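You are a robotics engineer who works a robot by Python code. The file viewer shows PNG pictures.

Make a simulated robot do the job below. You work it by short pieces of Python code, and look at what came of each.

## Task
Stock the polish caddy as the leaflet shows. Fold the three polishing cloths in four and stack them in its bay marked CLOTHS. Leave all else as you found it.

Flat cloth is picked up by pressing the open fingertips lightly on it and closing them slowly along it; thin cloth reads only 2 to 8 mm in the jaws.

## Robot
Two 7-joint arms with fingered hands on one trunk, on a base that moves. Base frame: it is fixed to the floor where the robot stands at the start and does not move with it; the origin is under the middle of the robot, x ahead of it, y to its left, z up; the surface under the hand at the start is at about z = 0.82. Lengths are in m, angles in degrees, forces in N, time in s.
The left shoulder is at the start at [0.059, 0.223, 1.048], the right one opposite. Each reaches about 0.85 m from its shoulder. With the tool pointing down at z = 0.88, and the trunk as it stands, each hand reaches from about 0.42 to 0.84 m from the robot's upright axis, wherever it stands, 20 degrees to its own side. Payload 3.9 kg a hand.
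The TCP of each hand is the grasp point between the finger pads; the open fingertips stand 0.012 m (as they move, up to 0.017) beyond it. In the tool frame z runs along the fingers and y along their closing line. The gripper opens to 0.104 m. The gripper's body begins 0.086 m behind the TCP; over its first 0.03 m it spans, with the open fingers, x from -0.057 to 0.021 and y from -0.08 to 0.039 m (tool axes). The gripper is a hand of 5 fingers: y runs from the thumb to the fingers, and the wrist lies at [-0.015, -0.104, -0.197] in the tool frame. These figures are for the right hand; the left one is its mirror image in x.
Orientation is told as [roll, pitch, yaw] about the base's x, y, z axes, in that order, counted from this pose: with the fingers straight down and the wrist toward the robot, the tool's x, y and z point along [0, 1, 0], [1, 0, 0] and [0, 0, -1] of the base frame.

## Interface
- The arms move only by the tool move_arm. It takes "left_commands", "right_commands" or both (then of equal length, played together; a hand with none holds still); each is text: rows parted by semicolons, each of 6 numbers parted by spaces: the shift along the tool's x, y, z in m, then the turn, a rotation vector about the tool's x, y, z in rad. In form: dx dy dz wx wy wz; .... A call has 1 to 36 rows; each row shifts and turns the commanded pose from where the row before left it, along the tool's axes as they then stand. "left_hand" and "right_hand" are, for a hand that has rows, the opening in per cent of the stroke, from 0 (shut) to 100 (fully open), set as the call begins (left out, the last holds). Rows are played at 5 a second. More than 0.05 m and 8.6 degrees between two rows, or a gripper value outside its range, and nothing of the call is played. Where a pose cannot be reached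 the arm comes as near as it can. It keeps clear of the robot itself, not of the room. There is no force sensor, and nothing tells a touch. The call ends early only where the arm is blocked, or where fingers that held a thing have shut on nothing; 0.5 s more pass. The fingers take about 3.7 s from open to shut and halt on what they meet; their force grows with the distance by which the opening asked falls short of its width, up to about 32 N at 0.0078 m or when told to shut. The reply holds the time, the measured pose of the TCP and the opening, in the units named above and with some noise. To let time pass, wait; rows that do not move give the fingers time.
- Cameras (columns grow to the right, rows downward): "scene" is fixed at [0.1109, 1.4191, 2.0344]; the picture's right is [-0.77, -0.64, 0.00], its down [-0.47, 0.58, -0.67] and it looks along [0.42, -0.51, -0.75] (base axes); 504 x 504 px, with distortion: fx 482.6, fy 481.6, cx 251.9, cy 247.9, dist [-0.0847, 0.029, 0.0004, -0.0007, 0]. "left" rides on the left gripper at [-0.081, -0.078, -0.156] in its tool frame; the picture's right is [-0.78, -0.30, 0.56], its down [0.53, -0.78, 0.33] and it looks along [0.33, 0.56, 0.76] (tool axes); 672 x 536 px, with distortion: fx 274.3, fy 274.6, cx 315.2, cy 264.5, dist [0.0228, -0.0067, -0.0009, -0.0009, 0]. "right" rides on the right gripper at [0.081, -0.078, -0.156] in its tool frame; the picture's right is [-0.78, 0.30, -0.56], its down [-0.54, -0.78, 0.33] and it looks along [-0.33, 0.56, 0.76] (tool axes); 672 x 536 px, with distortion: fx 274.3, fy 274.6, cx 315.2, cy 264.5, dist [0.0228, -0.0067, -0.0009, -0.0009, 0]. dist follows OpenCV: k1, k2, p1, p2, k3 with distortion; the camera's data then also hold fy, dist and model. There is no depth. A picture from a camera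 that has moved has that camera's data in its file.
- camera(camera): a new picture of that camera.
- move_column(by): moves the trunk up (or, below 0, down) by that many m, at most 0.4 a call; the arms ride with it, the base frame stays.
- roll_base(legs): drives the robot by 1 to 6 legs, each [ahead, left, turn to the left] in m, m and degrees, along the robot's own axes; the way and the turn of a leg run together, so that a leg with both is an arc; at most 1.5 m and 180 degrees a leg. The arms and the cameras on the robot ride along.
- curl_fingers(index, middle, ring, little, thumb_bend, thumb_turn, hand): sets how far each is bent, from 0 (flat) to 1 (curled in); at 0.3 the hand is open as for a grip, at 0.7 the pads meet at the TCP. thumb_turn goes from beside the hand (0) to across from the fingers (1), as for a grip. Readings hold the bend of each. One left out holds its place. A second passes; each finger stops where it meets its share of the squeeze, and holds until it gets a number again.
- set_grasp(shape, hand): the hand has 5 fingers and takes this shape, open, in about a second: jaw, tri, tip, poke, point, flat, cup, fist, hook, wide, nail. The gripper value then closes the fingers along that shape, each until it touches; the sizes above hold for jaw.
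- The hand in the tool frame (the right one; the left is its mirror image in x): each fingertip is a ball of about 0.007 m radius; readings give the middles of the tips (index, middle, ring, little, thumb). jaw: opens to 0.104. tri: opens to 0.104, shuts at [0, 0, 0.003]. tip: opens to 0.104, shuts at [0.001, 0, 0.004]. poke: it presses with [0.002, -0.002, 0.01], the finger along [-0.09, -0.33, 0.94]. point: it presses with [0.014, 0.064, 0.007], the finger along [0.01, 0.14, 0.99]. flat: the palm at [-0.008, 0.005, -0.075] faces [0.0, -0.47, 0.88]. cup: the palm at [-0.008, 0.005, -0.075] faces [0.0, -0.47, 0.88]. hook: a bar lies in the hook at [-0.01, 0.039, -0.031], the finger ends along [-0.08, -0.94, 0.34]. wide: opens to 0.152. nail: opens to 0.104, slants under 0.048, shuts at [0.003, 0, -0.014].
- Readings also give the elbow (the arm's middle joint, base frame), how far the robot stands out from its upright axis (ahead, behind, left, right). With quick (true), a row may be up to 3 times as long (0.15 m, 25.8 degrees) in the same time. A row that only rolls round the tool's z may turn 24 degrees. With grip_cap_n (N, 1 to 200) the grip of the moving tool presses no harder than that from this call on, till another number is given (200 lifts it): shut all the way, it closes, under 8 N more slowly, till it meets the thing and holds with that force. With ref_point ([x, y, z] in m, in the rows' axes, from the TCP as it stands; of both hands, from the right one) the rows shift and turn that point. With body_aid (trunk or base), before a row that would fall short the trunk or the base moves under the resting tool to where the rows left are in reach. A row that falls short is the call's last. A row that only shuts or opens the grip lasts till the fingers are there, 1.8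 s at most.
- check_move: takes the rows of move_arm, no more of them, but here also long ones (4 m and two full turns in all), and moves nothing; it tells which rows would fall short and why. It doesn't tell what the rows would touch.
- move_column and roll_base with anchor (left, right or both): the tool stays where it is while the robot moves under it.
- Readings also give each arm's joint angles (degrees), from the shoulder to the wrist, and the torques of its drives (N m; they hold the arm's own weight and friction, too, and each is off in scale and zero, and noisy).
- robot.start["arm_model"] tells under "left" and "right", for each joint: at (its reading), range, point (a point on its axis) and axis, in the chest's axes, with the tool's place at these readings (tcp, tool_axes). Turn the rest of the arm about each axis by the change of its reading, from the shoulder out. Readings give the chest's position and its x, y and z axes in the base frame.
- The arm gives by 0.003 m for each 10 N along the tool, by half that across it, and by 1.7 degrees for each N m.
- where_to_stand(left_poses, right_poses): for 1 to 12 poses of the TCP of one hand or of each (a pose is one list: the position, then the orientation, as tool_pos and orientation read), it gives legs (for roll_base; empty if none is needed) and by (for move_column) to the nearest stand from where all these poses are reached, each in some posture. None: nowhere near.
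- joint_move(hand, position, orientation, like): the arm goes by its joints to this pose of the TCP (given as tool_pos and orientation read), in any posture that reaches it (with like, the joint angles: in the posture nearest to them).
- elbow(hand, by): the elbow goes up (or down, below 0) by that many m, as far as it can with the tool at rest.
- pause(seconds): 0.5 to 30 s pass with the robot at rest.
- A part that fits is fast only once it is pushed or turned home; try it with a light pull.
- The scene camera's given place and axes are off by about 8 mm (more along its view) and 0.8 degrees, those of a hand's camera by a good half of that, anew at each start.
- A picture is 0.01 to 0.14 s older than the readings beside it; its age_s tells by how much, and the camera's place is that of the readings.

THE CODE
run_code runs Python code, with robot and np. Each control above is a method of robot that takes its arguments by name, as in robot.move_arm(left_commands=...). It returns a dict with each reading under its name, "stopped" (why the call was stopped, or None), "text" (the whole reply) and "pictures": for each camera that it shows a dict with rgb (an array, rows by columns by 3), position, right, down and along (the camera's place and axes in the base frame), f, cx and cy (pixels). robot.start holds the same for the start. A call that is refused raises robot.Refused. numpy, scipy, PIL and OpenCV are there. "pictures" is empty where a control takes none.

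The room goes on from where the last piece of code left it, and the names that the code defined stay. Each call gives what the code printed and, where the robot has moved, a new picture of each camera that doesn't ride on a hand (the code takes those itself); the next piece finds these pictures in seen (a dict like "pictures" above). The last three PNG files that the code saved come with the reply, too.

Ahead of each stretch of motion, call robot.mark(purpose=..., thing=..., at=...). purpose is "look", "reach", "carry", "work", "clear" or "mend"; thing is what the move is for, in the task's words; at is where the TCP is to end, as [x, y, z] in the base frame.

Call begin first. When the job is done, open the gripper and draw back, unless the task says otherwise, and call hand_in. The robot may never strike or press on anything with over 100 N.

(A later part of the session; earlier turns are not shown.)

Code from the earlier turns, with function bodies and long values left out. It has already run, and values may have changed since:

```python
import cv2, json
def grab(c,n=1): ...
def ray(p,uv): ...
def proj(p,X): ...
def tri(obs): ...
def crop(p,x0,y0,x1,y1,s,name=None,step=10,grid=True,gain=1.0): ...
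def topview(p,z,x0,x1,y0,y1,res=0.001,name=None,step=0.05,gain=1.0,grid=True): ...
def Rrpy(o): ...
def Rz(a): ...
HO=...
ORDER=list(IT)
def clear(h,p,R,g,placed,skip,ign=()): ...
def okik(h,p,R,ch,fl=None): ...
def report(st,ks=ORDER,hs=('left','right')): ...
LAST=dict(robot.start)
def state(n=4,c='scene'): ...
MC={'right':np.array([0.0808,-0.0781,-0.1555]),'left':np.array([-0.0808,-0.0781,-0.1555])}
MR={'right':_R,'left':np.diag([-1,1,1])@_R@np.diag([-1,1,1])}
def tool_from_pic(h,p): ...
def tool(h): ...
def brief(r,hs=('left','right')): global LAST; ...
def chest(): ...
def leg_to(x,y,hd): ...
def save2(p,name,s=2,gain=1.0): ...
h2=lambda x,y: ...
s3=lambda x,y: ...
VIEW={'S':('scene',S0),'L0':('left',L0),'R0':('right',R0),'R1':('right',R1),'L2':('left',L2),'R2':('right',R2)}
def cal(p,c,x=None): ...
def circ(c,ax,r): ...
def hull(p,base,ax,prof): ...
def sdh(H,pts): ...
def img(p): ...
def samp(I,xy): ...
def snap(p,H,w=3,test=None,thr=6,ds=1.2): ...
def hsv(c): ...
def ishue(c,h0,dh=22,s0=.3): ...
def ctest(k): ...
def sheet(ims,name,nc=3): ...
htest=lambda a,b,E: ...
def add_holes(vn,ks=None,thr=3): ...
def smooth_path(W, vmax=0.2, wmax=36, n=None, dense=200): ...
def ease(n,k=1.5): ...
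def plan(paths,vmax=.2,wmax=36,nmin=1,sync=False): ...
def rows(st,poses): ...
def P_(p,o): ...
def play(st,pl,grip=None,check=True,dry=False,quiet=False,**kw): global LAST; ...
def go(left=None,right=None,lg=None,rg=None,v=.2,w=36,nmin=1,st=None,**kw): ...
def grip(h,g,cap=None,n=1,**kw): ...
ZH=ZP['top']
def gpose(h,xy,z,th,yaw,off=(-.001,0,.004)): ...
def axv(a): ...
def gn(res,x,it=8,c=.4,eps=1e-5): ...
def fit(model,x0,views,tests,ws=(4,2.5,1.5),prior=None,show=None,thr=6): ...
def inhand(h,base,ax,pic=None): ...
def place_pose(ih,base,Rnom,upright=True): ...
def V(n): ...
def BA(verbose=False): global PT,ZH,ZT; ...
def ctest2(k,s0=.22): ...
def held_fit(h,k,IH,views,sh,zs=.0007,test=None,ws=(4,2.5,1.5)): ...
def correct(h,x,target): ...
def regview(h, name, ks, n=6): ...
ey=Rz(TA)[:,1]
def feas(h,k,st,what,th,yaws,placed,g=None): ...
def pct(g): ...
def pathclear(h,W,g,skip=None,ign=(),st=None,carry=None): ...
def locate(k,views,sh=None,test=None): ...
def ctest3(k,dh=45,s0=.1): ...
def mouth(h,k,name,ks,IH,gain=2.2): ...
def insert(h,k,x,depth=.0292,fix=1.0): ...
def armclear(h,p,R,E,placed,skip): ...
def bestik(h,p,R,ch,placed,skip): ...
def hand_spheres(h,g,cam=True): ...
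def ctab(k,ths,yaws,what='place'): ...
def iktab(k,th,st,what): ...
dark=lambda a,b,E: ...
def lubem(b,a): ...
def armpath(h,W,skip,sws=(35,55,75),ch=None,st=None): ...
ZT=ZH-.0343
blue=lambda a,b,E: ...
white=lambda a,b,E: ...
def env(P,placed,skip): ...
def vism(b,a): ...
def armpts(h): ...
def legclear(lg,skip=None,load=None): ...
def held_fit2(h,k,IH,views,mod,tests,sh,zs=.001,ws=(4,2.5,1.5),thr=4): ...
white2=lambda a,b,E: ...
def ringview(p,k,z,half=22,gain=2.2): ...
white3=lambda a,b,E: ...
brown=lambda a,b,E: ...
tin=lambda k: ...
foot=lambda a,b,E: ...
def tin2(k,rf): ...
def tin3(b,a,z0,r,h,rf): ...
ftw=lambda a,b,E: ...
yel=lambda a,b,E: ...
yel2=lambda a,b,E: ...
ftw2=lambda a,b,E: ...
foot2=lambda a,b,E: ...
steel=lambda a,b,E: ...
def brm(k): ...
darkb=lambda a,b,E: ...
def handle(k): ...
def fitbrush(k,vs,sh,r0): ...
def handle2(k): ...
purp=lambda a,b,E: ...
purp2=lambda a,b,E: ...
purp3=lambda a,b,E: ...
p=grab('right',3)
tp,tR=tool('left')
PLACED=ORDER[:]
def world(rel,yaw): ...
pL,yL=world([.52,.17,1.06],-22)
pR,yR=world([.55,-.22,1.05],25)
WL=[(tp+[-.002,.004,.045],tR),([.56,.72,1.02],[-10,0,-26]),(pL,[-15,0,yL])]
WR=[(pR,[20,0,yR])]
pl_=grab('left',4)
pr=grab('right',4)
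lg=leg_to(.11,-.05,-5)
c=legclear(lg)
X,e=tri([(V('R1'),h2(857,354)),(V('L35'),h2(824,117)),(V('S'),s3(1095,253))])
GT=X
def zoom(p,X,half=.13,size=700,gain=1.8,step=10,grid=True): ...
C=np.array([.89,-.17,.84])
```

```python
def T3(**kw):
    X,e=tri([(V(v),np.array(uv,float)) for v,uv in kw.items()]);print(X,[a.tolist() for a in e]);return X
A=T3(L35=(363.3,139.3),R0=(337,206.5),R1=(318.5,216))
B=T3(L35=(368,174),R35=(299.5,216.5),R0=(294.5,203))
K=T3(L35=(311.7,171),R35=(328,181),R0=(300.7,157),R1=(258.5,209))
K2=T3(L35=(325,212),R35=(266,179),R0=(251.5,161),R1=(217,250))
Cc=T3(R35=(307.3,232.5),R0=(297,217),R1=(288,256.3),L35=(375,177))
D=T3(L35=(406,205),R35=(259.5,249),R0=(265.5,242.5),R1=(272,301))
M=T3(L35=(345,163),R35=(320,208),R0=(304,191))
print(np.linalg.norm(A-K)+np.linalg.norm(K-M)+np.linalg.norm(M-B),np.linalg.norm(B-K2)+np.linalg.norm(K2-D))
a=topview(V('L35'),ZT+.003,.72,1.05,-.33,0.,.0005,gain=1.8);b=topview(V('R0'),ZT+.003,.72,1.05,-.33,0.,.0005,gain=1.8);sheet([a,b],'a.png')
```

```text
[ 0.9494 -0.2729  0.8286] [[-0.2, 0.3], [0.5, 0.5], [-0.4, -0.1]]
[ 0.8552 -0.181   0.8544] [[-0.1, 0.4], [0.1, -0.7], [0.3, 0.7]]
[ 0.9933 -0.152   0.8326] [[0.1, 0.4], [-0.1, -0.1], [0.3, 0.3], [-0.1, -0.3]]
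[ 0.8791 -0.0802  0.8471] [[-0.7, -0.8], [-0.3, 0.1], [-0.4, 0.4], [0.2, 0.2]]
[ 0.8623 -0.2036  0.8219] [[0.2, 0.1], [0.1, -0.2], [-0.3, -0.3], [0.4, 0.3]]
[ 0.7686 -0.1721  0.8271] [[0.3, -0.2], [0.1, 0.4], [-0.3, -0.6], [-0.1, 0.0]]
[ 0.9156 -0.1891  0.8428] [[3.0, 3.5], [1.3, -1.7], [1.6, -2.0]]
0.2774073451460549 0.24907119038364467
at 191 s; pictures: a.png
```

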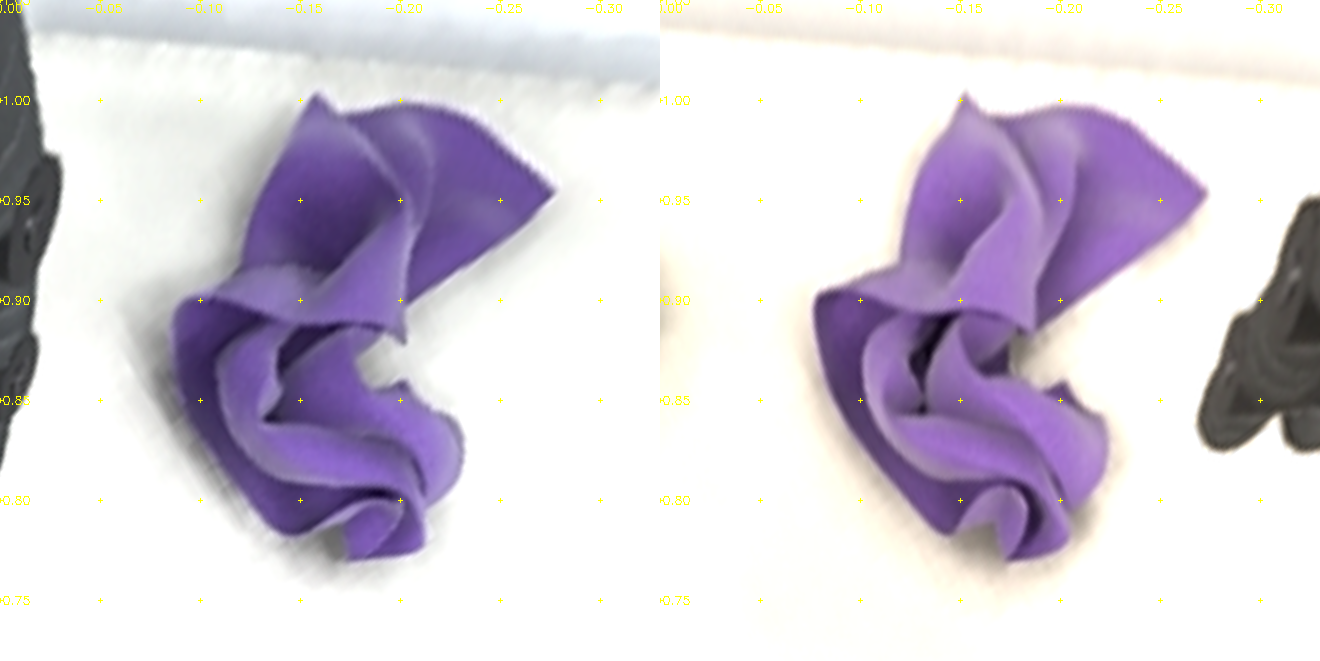

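```python
_env2=env
def env(P,placed,skip):
    D=_env2(P,placed,skip);v=(P-GT)@ey;D['grey']=np.hypot(np.maximum(P[:,2]-GT[2],0),np.maximum(v,0));return D
bis=np.array([np.cos(np.radians(45)),np.sin(np.radians(45)),0])
RG=Rrpy([28,0,-35]);G=B+bis*.014+[0,0,-.002]
print(bestik('right',G,RG,chest(),PLACED,None))
robot.mark(purpose='reach',thing='corner of the purple cloth',at=G.tolist())
W=[([.74,-.27,.98],[25,0,-10]),(G-RG[:,2]*.06,RG)]
armpath('right',W,None)
r=go(right=W,rg=pct(.042))
VIEW['R36']=('right',grab('right',6));VIEW['L36']=('left',grab('left',6))
sheet([zoom(V(v),B,.075,gain=2.2) for v in('R36','L36')],'a.png',2);save2(VIEW['R36'][1],'b.png',gain=1.3)
```

```text
(np.float64(35.98660664706958), np.float64(0.1374124584493011))
arm {35: (49, 14), 55: (80, 28), 75: (128, 41)}
t 193.1 stopped: None base [0.105, -0.0507, -5.0] chest [0.1298, -0.0499, 1.0543]
  right [ 0.8497 -0.1938  0.906 ] [ 28.   0. -35.] gap 0.0412 q [93.9, 18.5, -72.8, 63.4, 47.4, -66.9, 86.0] el [0.454, -0.389, 1.021]
  NOTE ["right joints allow a turn about the tool's z of: [40.0, -100.0]"]
at 193 s; pictures: scene, a.png, b.png
```

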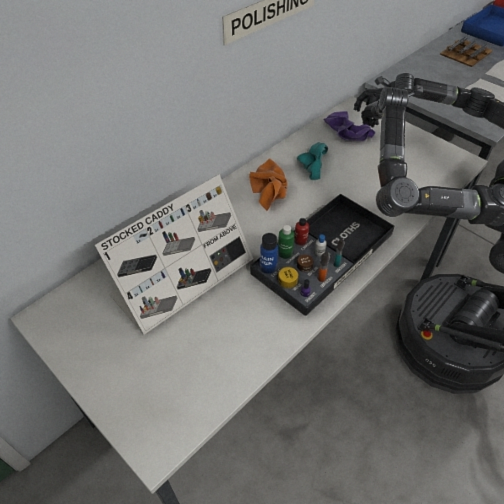

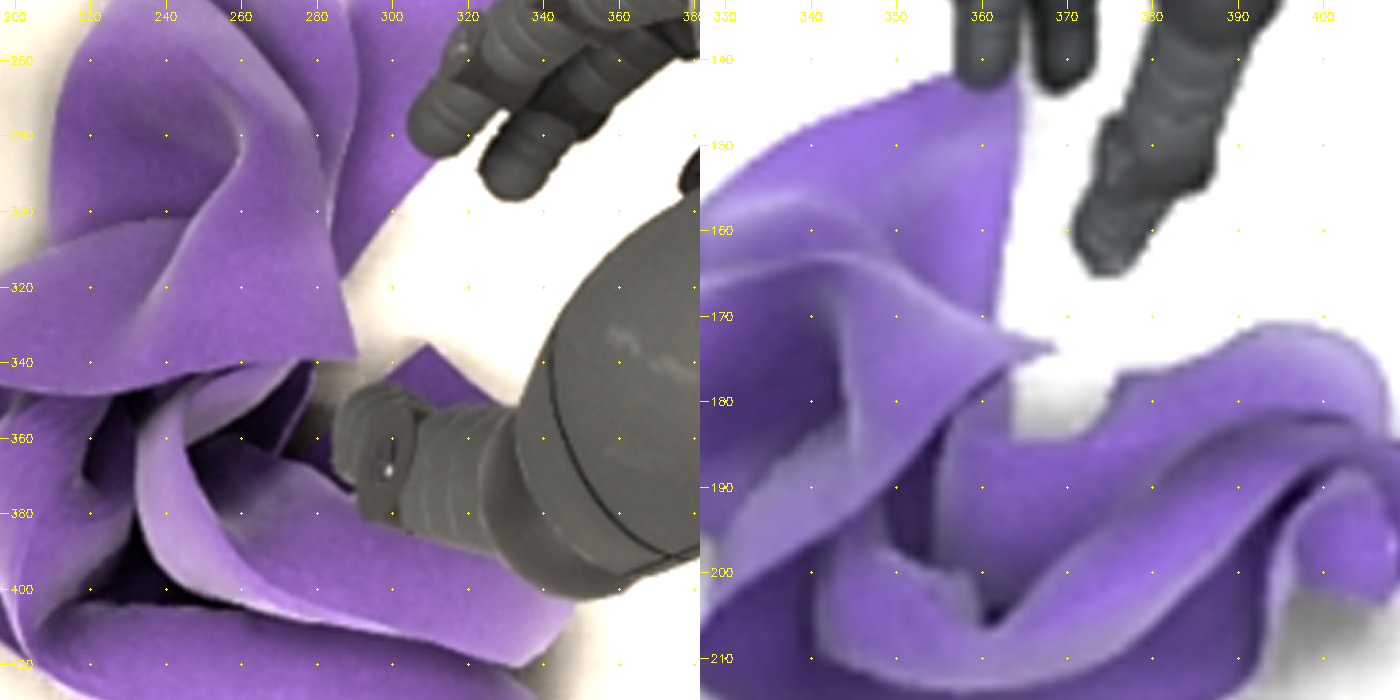

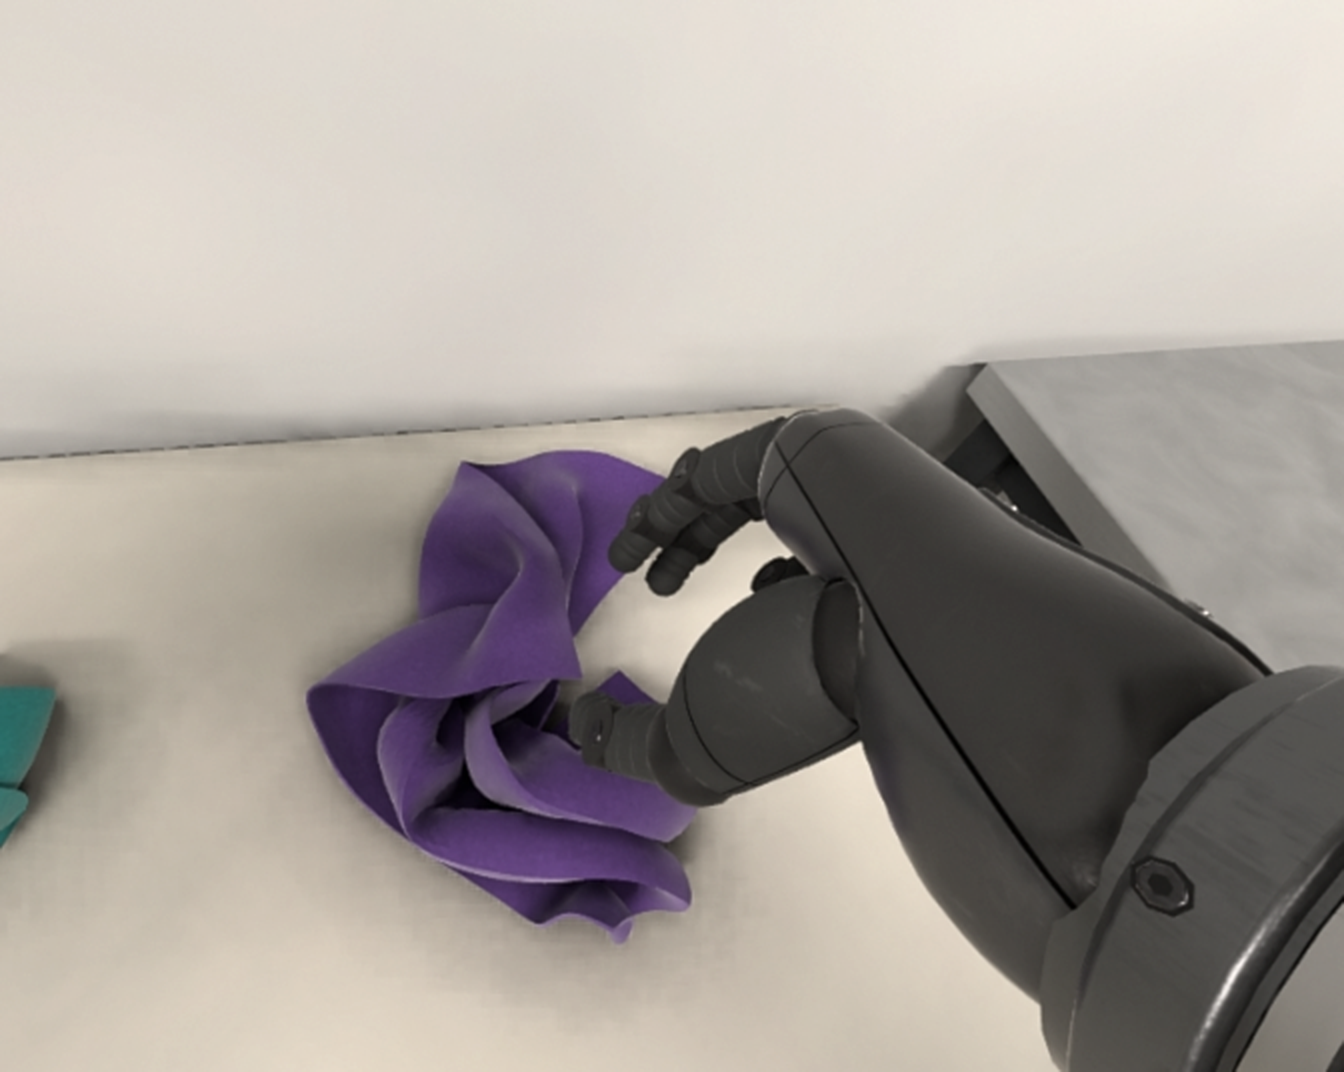

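```python
B=T3(L35=(368,174),R35=(299.5,216.5),R0=(294.5,203),R36=(290.5,338.7))
def tips_world(h,pose=None,gap=None):
    tp,tR=pose or tool(h);t=np.array(LAST[h+'_fingertips'])[[0,1,4]]
    if gap is not None: t[:,1]=np.array([1,1,-1])*(gap/2+.007)
    return t@tR.T+tp
def pinch_pose(h,C,o):
    R=Rrpy(o);return np.array(C)-R@np.array([0,0,.0035]),R
G,RG=pinch_pose('right',B+bis*.02+[0,0,.001],[0,-38,35])
print(tips_world('right',(G,RG)),bestik('right',G,RG,chest(),PLACED,None),clear('right',G,RG,.042,PLACED,None))
hd=Rz(35)[:,0]
W=[(G-hd*.035+[0,0,.04],[8,-28,18]),(G-hd*.015+[0,0,.012],RG),(G,RG)]
armpath('right',W,None)
r=go(right=W,v=.08,w=36)
VIEW['R37']=('right',grab('right',4));VIEW['L37']=('left',grab('left',6))
sheet([zoom(V(v),B,.065,gain=2.2) for v in('R37','L37')],'a.png',2)
```

```text
[ 0.8538 -0.1812  0.8555] [[0.4, 0.1], [-0.3, -0.6], [0.4, 1.0], [-1.4, -1.3]]
[[ 0.8815 -0.1468  0.8726]
 [ 0.8916 -0.1621  0.874 ]
 [ 0.849  -0.1796  0.8386]] (np.float64(46.417261168780534), np.float64(0.05921589502777666)) (np.float64(0.009394864489424733), 'table')
arm {35: (-1, 29), 55: (30, 37), 75: (66, 42)}
t 196.5 stopped: None base [0.105, -0.0507, -5.0] chest [0.1292, -0.0502, 1.0556]
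  right [ 0.8656 -0.1682  0.8583] [  0.  -38.1  35. ] gap 0.0412 q [83.4, 24.9, -76.6, 58.9, 103.9, -14.5, -31.0] el [0.429, -0.422, 0.968]
  NOTE ["right joints allow a turn about the tool's z of: [0.0, 0.0]"]
at 197 s; pictures: scene, a.png
```

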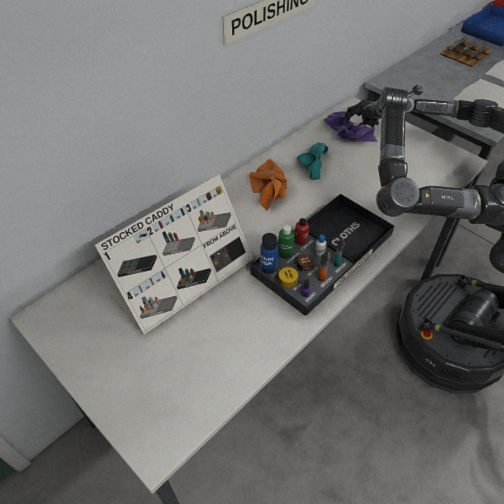

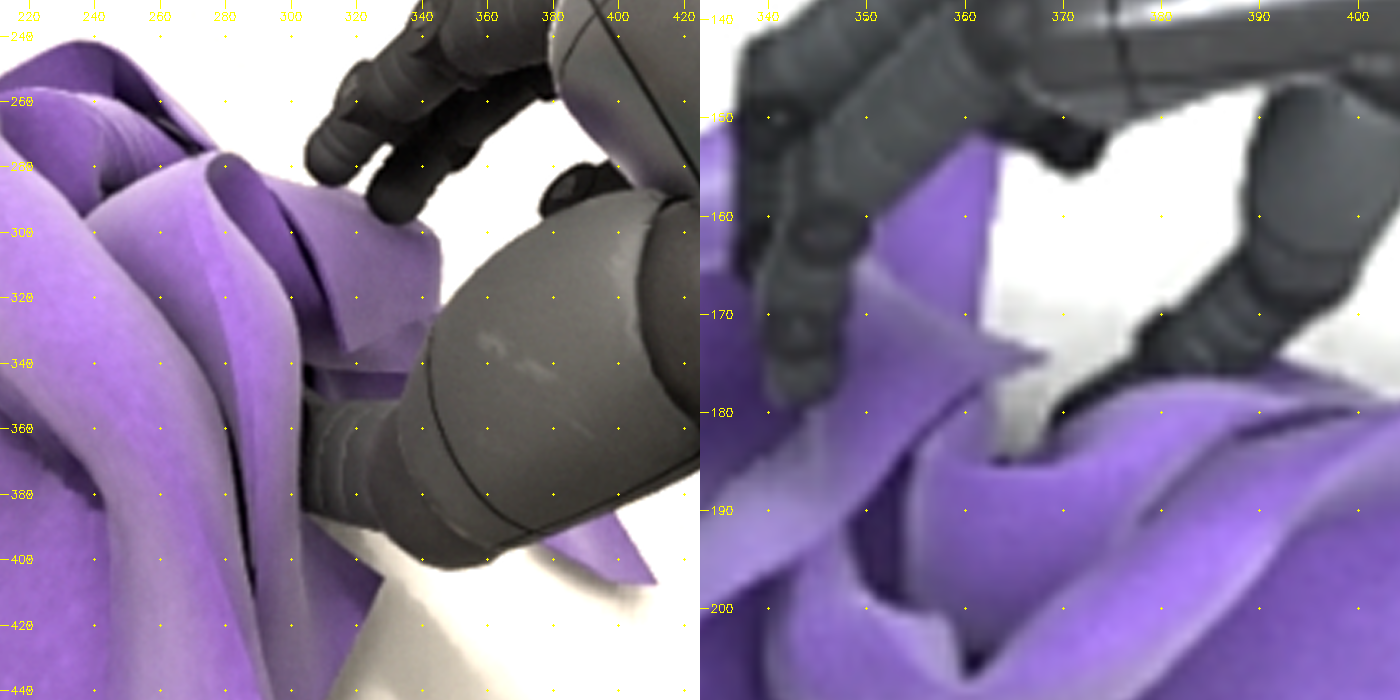

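```python
r=grip('right',0,cap=20)
VIEW['R38']=('right',grab('right',4));VIEW['L38']=('left',grab('left',6))
sheet([zoom(V(v),B,.065,gain=2.2) for v in('R38','L38')],'a.png',2)
```

```text
t 200.0 stopped: None base [0.105, -0.0507, -5.0] chest [0.1292, -0.0501, 1.0556]
  right [ 0.8651 -0.1689  0.8588] [  0.  -38.1  35. ] gap 0.0 q [83.6, 25.1, -77.0, 59.3, 103.5, -14.2, -30.2] el [0.428, -0.423, 0.969]
  NOTE ["right joints allow a turn about the tool's z of: [0.0, 0.0]"]
  tips [[0.0094, 0.0016, 0.0042], [-0.0061, 0.004, 0.0039], [-0.024, -0.0059, -0.0652], [-0.0374, -0.005, -0.0695], [0.0006, -0.0097, 0.0032]] bend [0.7, 0.7, 1.0, 1.0, 0.7, 1.0]
at 200 s; pictures: scene, a.png
```

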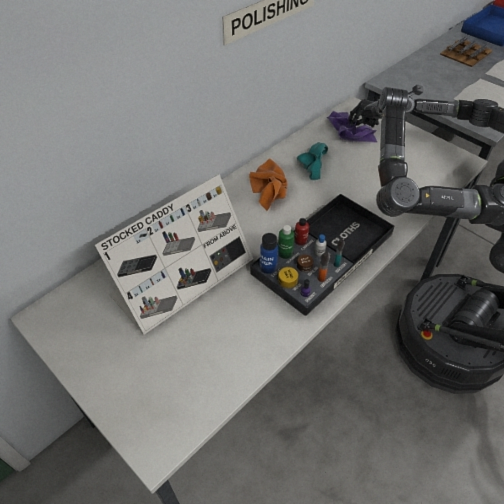

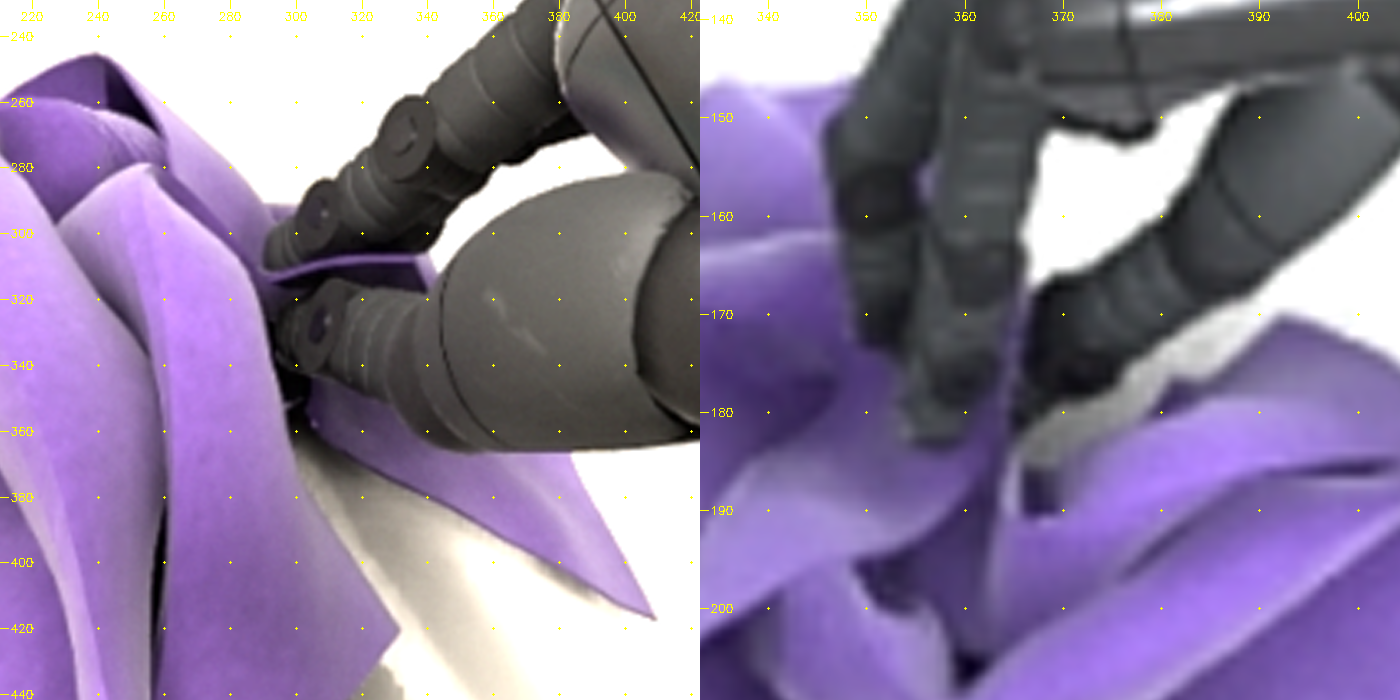

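```python
def fakepic(h,pose):
    p=dict(VIEW['L35' if h=='left' else 'R35'][1]);p.pop('raw',None);p['position']=pose[0]+pose[1]@MC[h];R=MR[h]@pose[1].T;p['right'],p['down'],p['along']=R;return cal(p,h)
HP=np.array([.68,-.19,1.19])
for pos,o in [([.58,.06,.97],[-60,0,-5]),([.60,.08,1.0],[-70,0,0]),([.62,.08,1.0],[-75,0,-10])]:
    p=fakepic('left',P_(pos,o));print(p['position'],proj(p,[HP,HP-[0,0,.18],HP-[0,0,.36]]).round().tolist(),bestik('left',*P_(pos,o),chest(),PLACED,None),clear('left',*P_(pos,o),.05,PLACED,None))
tp,tR=tool('right')
WR=[(tp+[-.012,-.002,.06],tR),([.78,-.18,1.05],[0,-42,32]),(HP,[0,-50,30])]
go(right=WR,dry=True);
```

```text
[0.5111 0.1566 1.114 ] [[639.0, 18.0], [466.0, 198.0], [384.0, 283.0]] (np.float64(16.60198749236457), np.float64(0.13193854069685979)) (np.float64(0.11725421510261459), 'table')
[0.5229 0.1939 1.1261] [[602.0, 153.0], [454.0, 264.0], [369.0, 327.0]] (np.float64(18.858559358345616), np.float64(0.1019585024170197)) (np.float64(0.12768863986025208), 'caddy')
[0.5657 0.2159 1.1157] [[558.0, 158.0], [426.0, 258.0], [345.0, 320.0]] (np.float64(31.796910798807843), np.float64(0.08208058198186508)) (np.float64(0.11673450655478074), 'caddy')
in reach, rows 12
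at 200 s; pictures: scene
```

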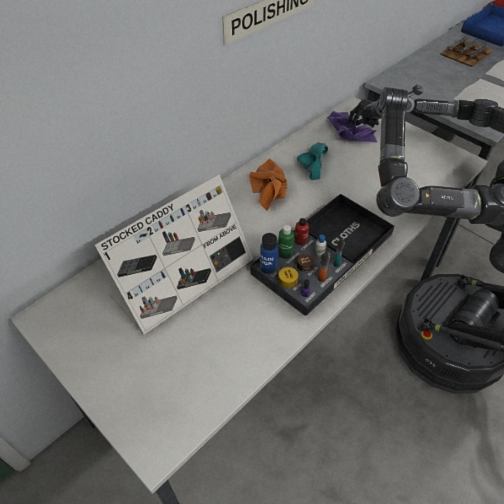

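```python
WL=[([.60,.08,.985],[-62,0,-3])]
armpath('left',WL,None)
robot.mark(purpose='work',thing='purple cloth: lift it by a corner to hang it out',at=HP.tolist())
r=go(left=WL,right=WR,v=.14)
def both(n,k=4):
    VIEW['L%d'%n]=('left',grab('left',k));VIEW['R%d'%n]=('right',grab('right',k));VIEW['S%d'%n]=('scene',grab('scene',k+2))
    return V('L%d'%n),V('R%d'%n),V('S%d'%n)
pl_,pr,ps=both(39)
save2(pl_,'a.png',gain=1.4);save2(pr,'b.png',gain=1.4);crop(ps,330,20,470,190,6,'c.png',gain=1.6);
```

```text
arm {35: (3, 8), 55: (68, 21), 75: (118, 21)}
t 204.4 stopped: None base [0.105, -0.0507, -5.0] chest [0.1284, -0.0502, 1.0541]
  left [0.6002 0.0791 0.9854] [-62.   -0.2  -3. ] gap 0.0491 q [83.5, 79.1, -68.4, 123.9, 96.8, -28.3, 65.4] el [0.292, 0.478, 1.032]
  right [ 0.6796 -0.1883  1.1902] [  0.1 -49.7  30.2] gap 0.0 q [116.0, 51.0, -74.3, 108.5, 60.3, -37.6, 44.7] el [0.335, -0.536, 1.115]
  NOTE ["left joints allow a turn about the tool's z of: [10.0, -160.0]", "right joints allow a turn about the tool's z of: [150.0, -10.0]"]
at 206 s; pictures: scene, a.png, b.png, c.png
```

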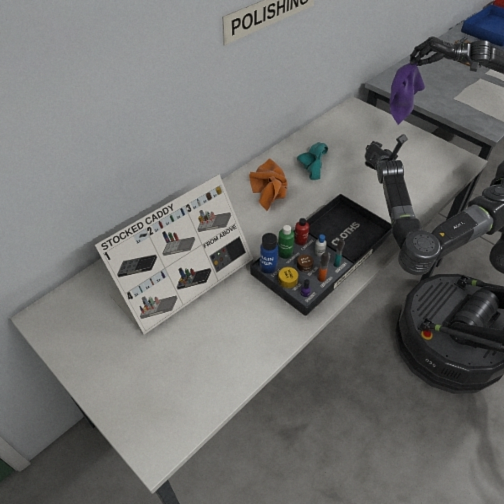

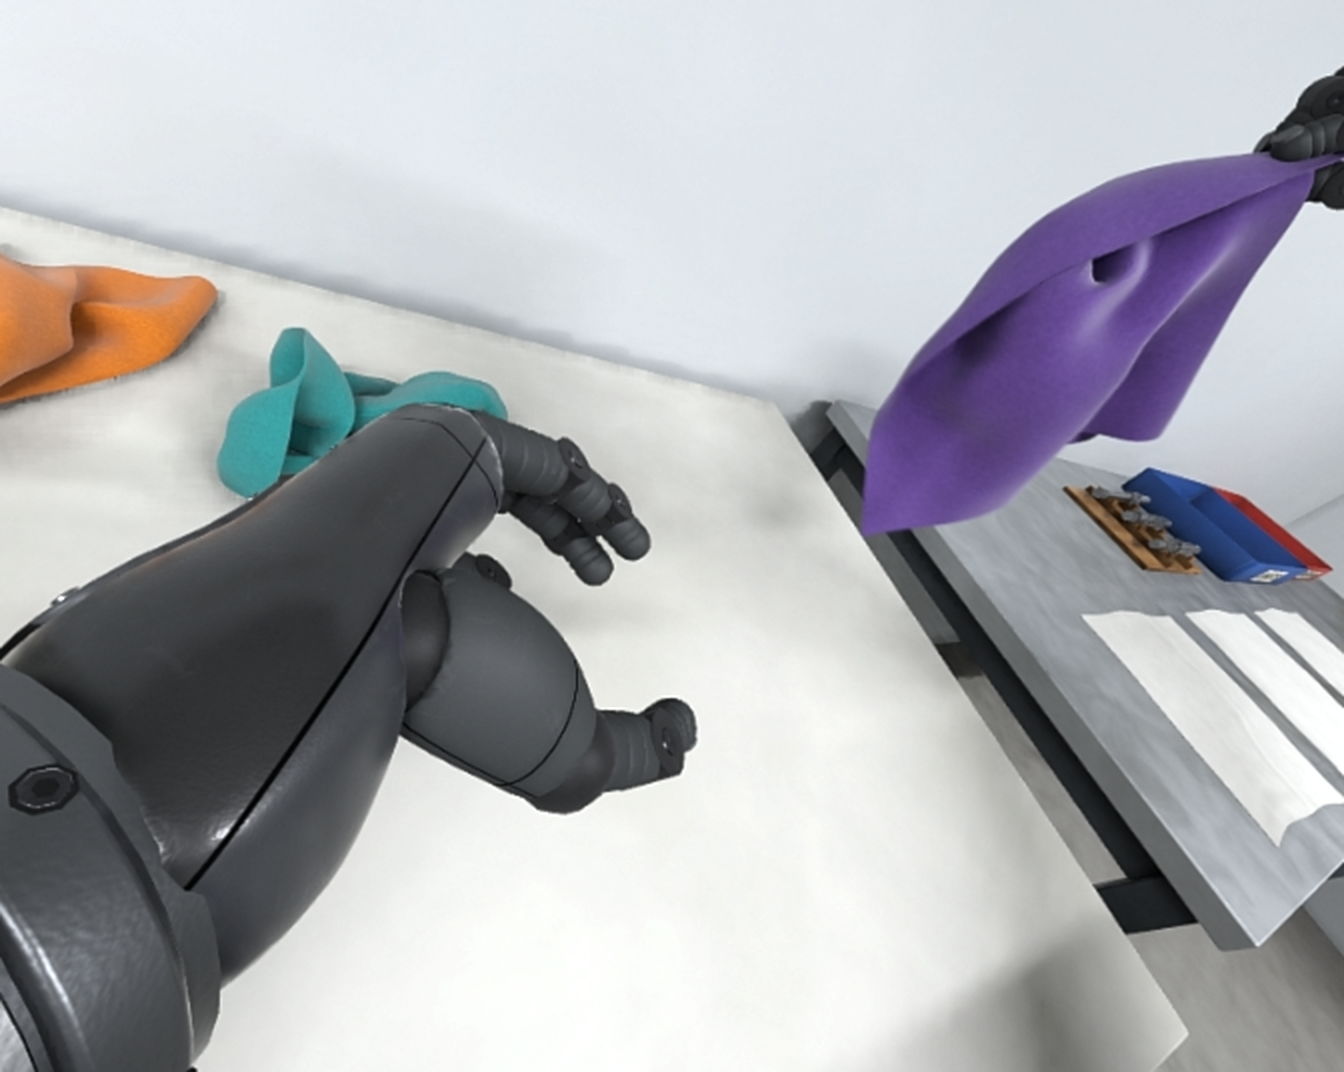

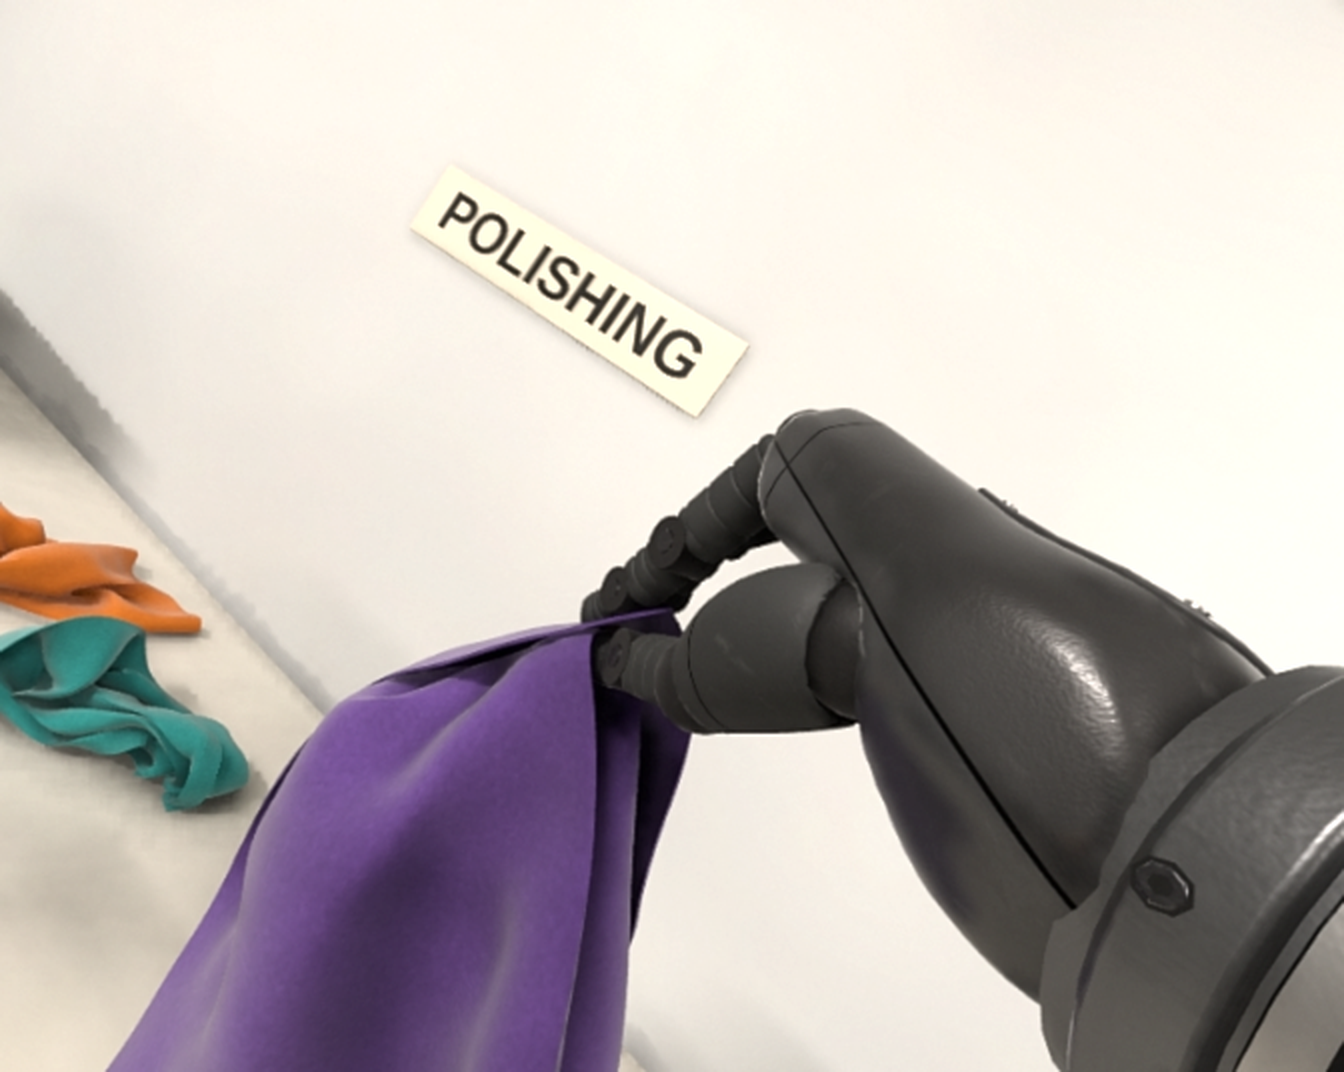

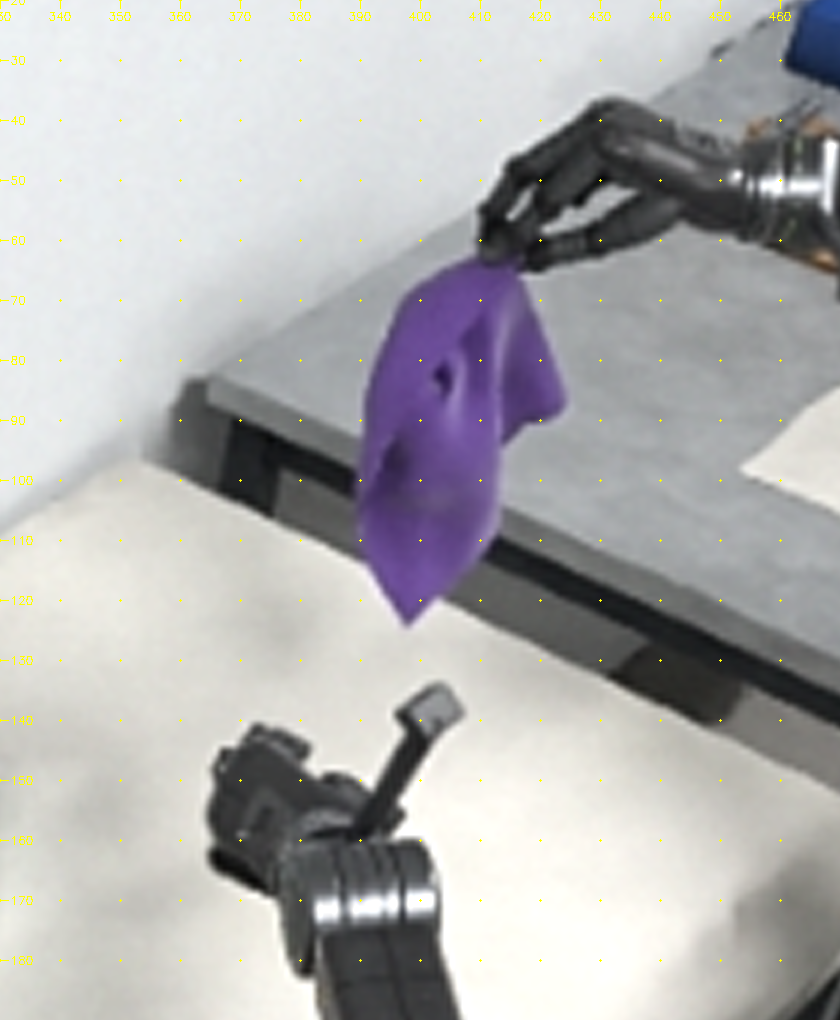

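```python
CH={'purple':270,'teal':174,'orange':23}
def cmask(p,k,dh=22,s0=.25):
    x=hsv(img(p));m=(np.abs((x[...,0]-CH[k]+180)%360-180)<dh)&(x[...,1]>s0)&(x[...,2]>.07)
    m=cv2.morphologyEx(m.astype(np.uint8),cv2.MORPH_OPEN,np.ones((2,2),np.uint8));return m>0
def extreme(p,k,X,d=(0,0,-1),rad=40):
    m=cmask(p,k);c=proj(p,X);dv=proj(p,X+.02*np.array(d))-c;dv/=np.linalg.norm(dv);yy,xx=np.nonzero(m);P=np.c_[xx,yy].astype(float);P=P[np.linalg.norm(P-c,axis=1)<rad];s=P@dv;return P[s>s.max()-.8].mean(0)+dv*.7
X0,e=tri([(pl_,h2(864,534)),(ps,(398,124.5))]);print(X0,e)
for i in range(4):
    a=cal(grab('left'),'left');s=cal(grab('scene'),'scene');ua=extreme(a,'purple',X0);us=extreme(s,'purple',X0,rad=12);print(ua,us,tri([(a,ua),(s,us)]))
crop(a,400,150,620,300,6,'a.png',gain=1.8);
```

```text
[ 0.6549 -0.1274  0.9648] [array([1.2, 0.4]), array([-0.4,  0.1])]
[432.977  268.4652] [398.3247 123.4277] (array([ 0.6672, -0.1635,  0.9455]), [array([0.9, 0.4]), array([-0.3,  0.1])])
[432.977  268.4652] [398.3247 123.4277] (array([ 0.6672, -0.1635,  0.9455]), [array([0.9, 0.4]), array([-0.3,  0.1])])
[432.977  268.4652] [398.3247 123.4277] (array([ 0.6672, -0.1635,  0.9455]), [array([0.9, 0.4]), array([-0.3,  0.1])])
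[432.977  268.4652] [398.3247 123.4277] (array([ 0.6672, -0.1635,  0.9455]), [array([0.9, 0.4]), array([-0.3,  0.1])])
at 206 s; pictures: a.png
```

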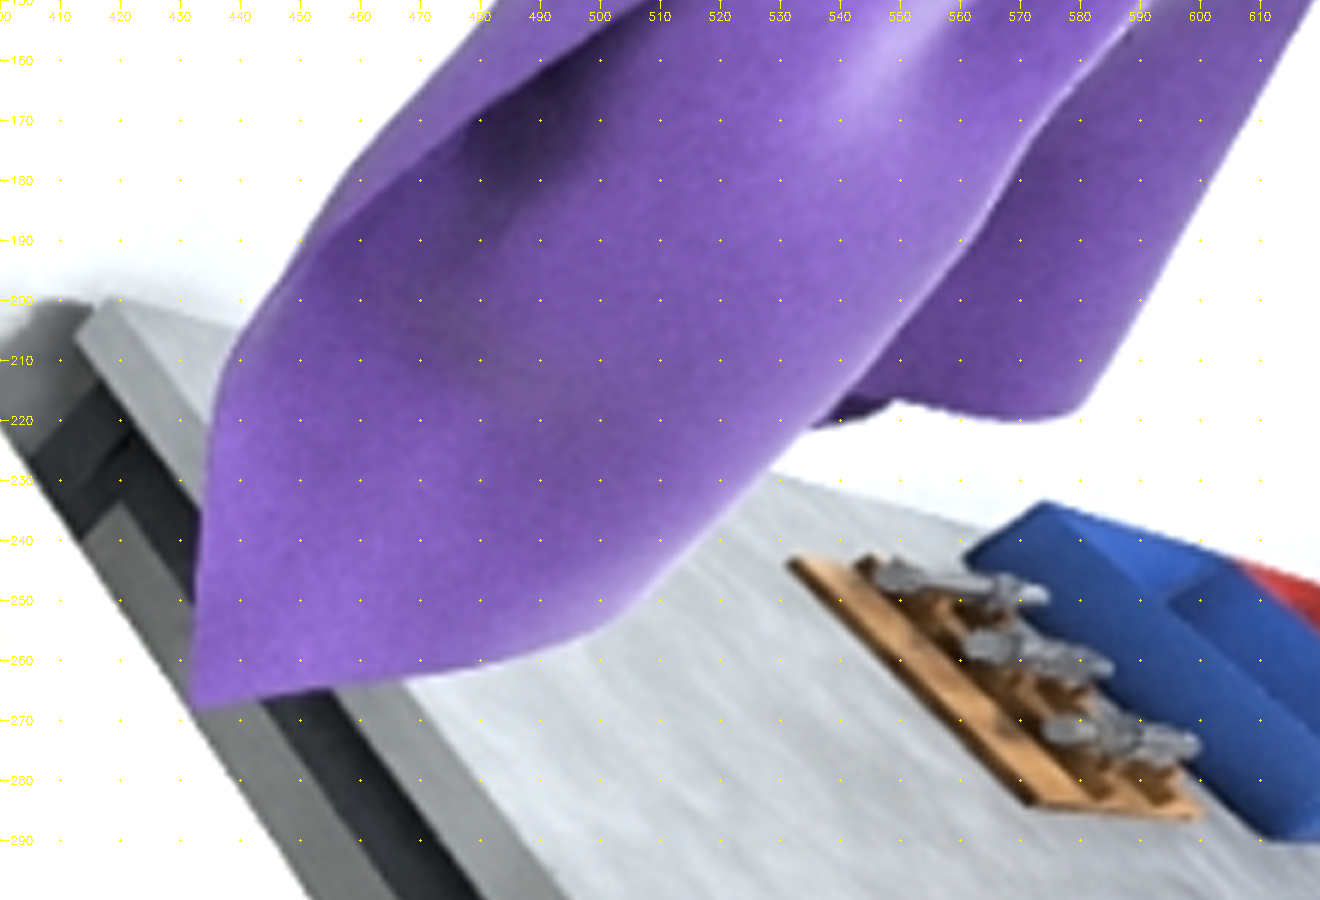

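```python
s=cal(grab('scene',6),'scene');crop(s,375,85,425,135,14,'a.png',step=5,gain=1.6)
def edge_dir(obs):
    N=[np.cross(ray(p,a)[0],ray(p,b)[0]) for p,a,b in obs];N=np.array([n/np.linalg.norm(n) for n in N]);u,sv,v=np.linalg.svd(N);d=v[-1]
    p,a,b=obs[0];X=p['position']+ray(p,a)[0]*.3
    if (proj(p,X+d*.01)-a)@(np.array(b)-a)<0: d=-d
    return d,np.degrees(np.arccos(abs(N[0]@N[1])))
e1=edge_dir([(a,np.array([432,268.5]),(434,230)),(s,(398,124.5),(392.5,115))]);e2=edge_dir([(a,np.array([432,268.5]),(470,262.5)),(s,(398,124.5),(407,115))])
print(e1,e2,np.degrees(np.arccos(e1[0]@e2[0])),np.cross(e1[0],e2[0]))
```

```text
(array([ 0.8289, -0.3911,  0.4   ]), np.float64(2.6408216999846705)) (array([-0.1779, -0.8734,  0.4535]), np.float64(6.344345983305713)) 67.94231914691989 [ 0.1719 -0.447  -0.7935]
at 206 s; pictures: a.png
```

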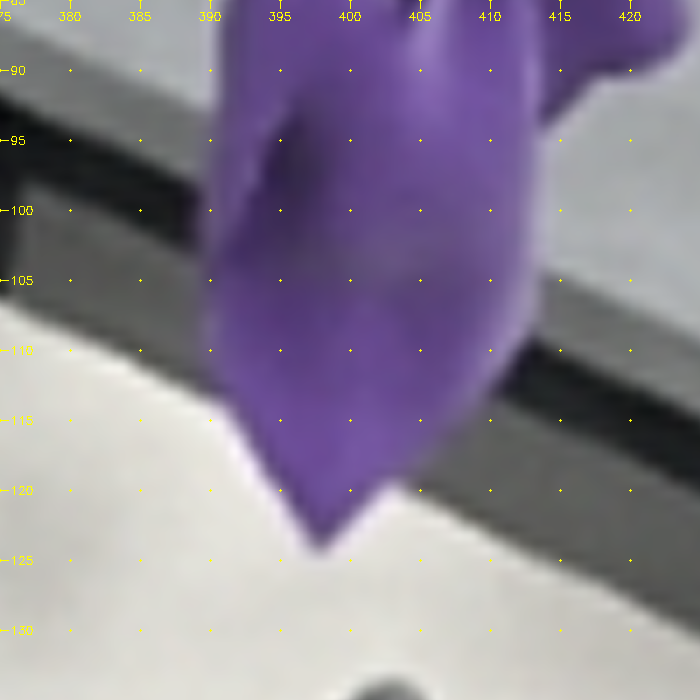

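```python
L,R,S=both(40)
save2(L,'a.png',1.3);save2(R,'b.png',1.3);save2(S,'c.png',1.0)
print(tool('left'),tool('right'))
print({k:v for k,v in LAST.items() if k not in('pictures','text')})
```

```text
(array([0.6003, 0.0793, 0.9854]), array([[ 0.0268,  0.9986, -0.0447],
       [ 0.4687, -0.052 , -0.8818],
       [-0.8829,  0.0027, -0.4695]])) (array([ 0.6796, -0.1883,  1.1902]), array([[-0.504 ,  0.5587,  0.6587],
       [ 0.8637,  0.3252,  0.385 ],
       [ 0.0009,  0.763 , -0.6465]]))
{'stopped': None, 'time_s': 204.4, 'left_tool_pos': [0.6001, 0.0778, 0.9855], 'left_orientation': [-62.0, -0.1, -3.0], 'left_finger_gap': 0.0491, 'left_shape': 'tri', 'left_bend': [0.51, 0.51, 0.95, 0.96, 0.5, 1.0], 'left_fingertips': [[-0.0085, 0.0324, 0.0039], [0.0089, 0.0326, 0.004], [0.0247, -0.0074, -0.0552], [0.0364, -0.0074, -0.0614], [-0.0003, -0.0325, 0.0026]], 'left_joint angles': [83.5, 79.1, -68.4, 123.9, 96.8, -28.3, 65.4], 'left_joint torques': [10.34, 2.57, 5.76, 0.0, -0.06, 1.02, -0.25], 'left_elbow': [0.292, 0.478, 1.032], 'right_tool_pos': [0.6803, -0.1891, 1.1898], 'right_orientation': [0.0, -49.8, 30.2], 'right_finger_gap': 0.0, 'right_shape': 'tri', 'right_bend': [0.7, 0.7, 1.0, 1.0, 0.7, 1.0], 'right_fingertips': [[0.0094, 0.0016, 0.0042], [-0.0061, 0.004, 0.0039], [-0.0245, -0.0037, -0.0663], [-0.0374, -0.005, -0.0695], [0.0006, -0.0097, 0.0032]], 'right_joint angles': [116.0, 51.0, -74.3, 108.5, 60.3, -37.6, 44.7], 'right_joint torques': [11.77, -1.59, 8.03, -3.1, -0.45, 0.75, 0.02], 'right_elbow': [0.335, -0.536, 1.115], "left joints allow a turn about the tool's z of": [10.0, -160.0], "right joints allow a turn about the tool's z of": [150.0, -10.0], 'trunk travel left (down, up)': [-0.174, 0.218], 'robot x, y, heading': [0.105, -0.0507, -5.0], 'stands out': [0.6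, 0.42, 0.61, 0.54], 'chest position': [0.1284, -0.0502, 1.0541], 'chest axes': [[0.9814, -0.086, -0.1718], [0.0872, 0.9962, -0.0005], [0.1711, -0.0145, 0.9851]]}
at 206 s; pictures: a.png, b.png, c.png
```

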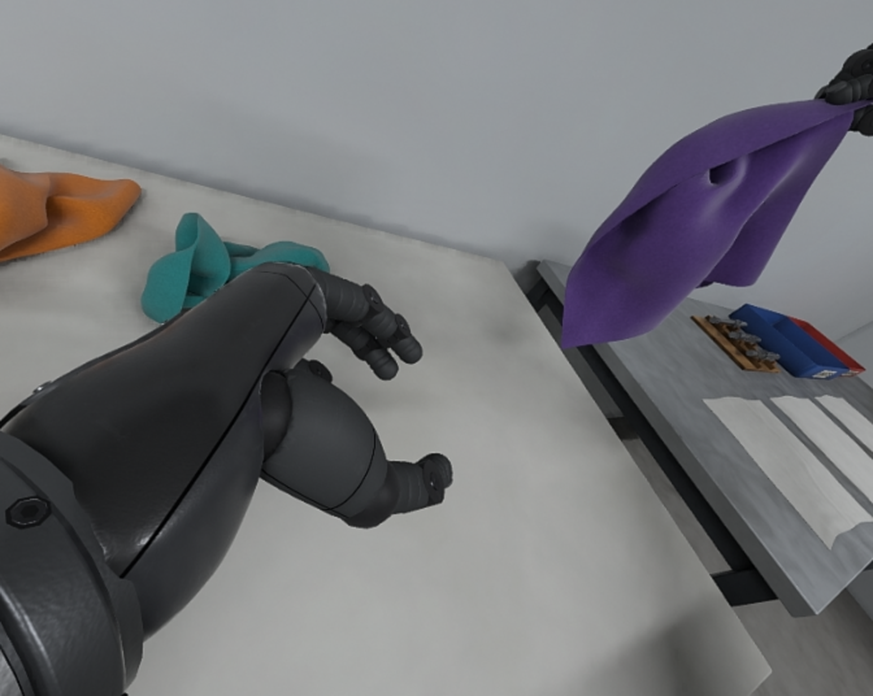

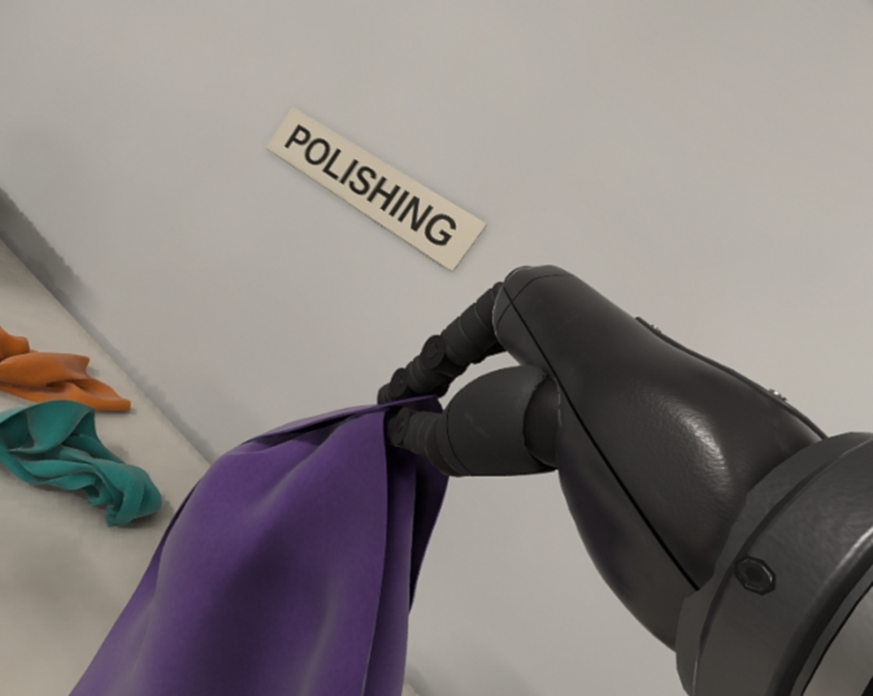

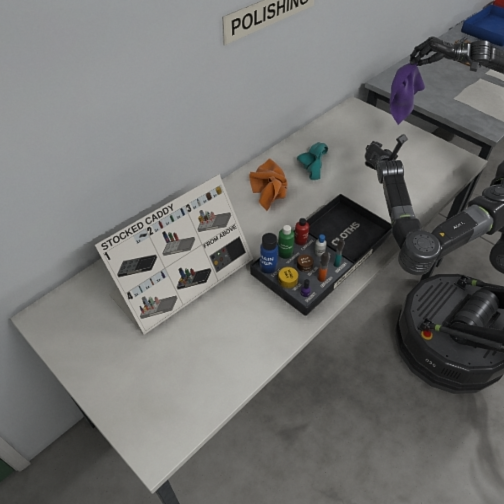

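```python
crop(L,400,40,672,300,4,'a.png')
crop(S,370,30,460,150,9,'b.png')
```

```text
at 206 s; pictures: a.png, b.png
```

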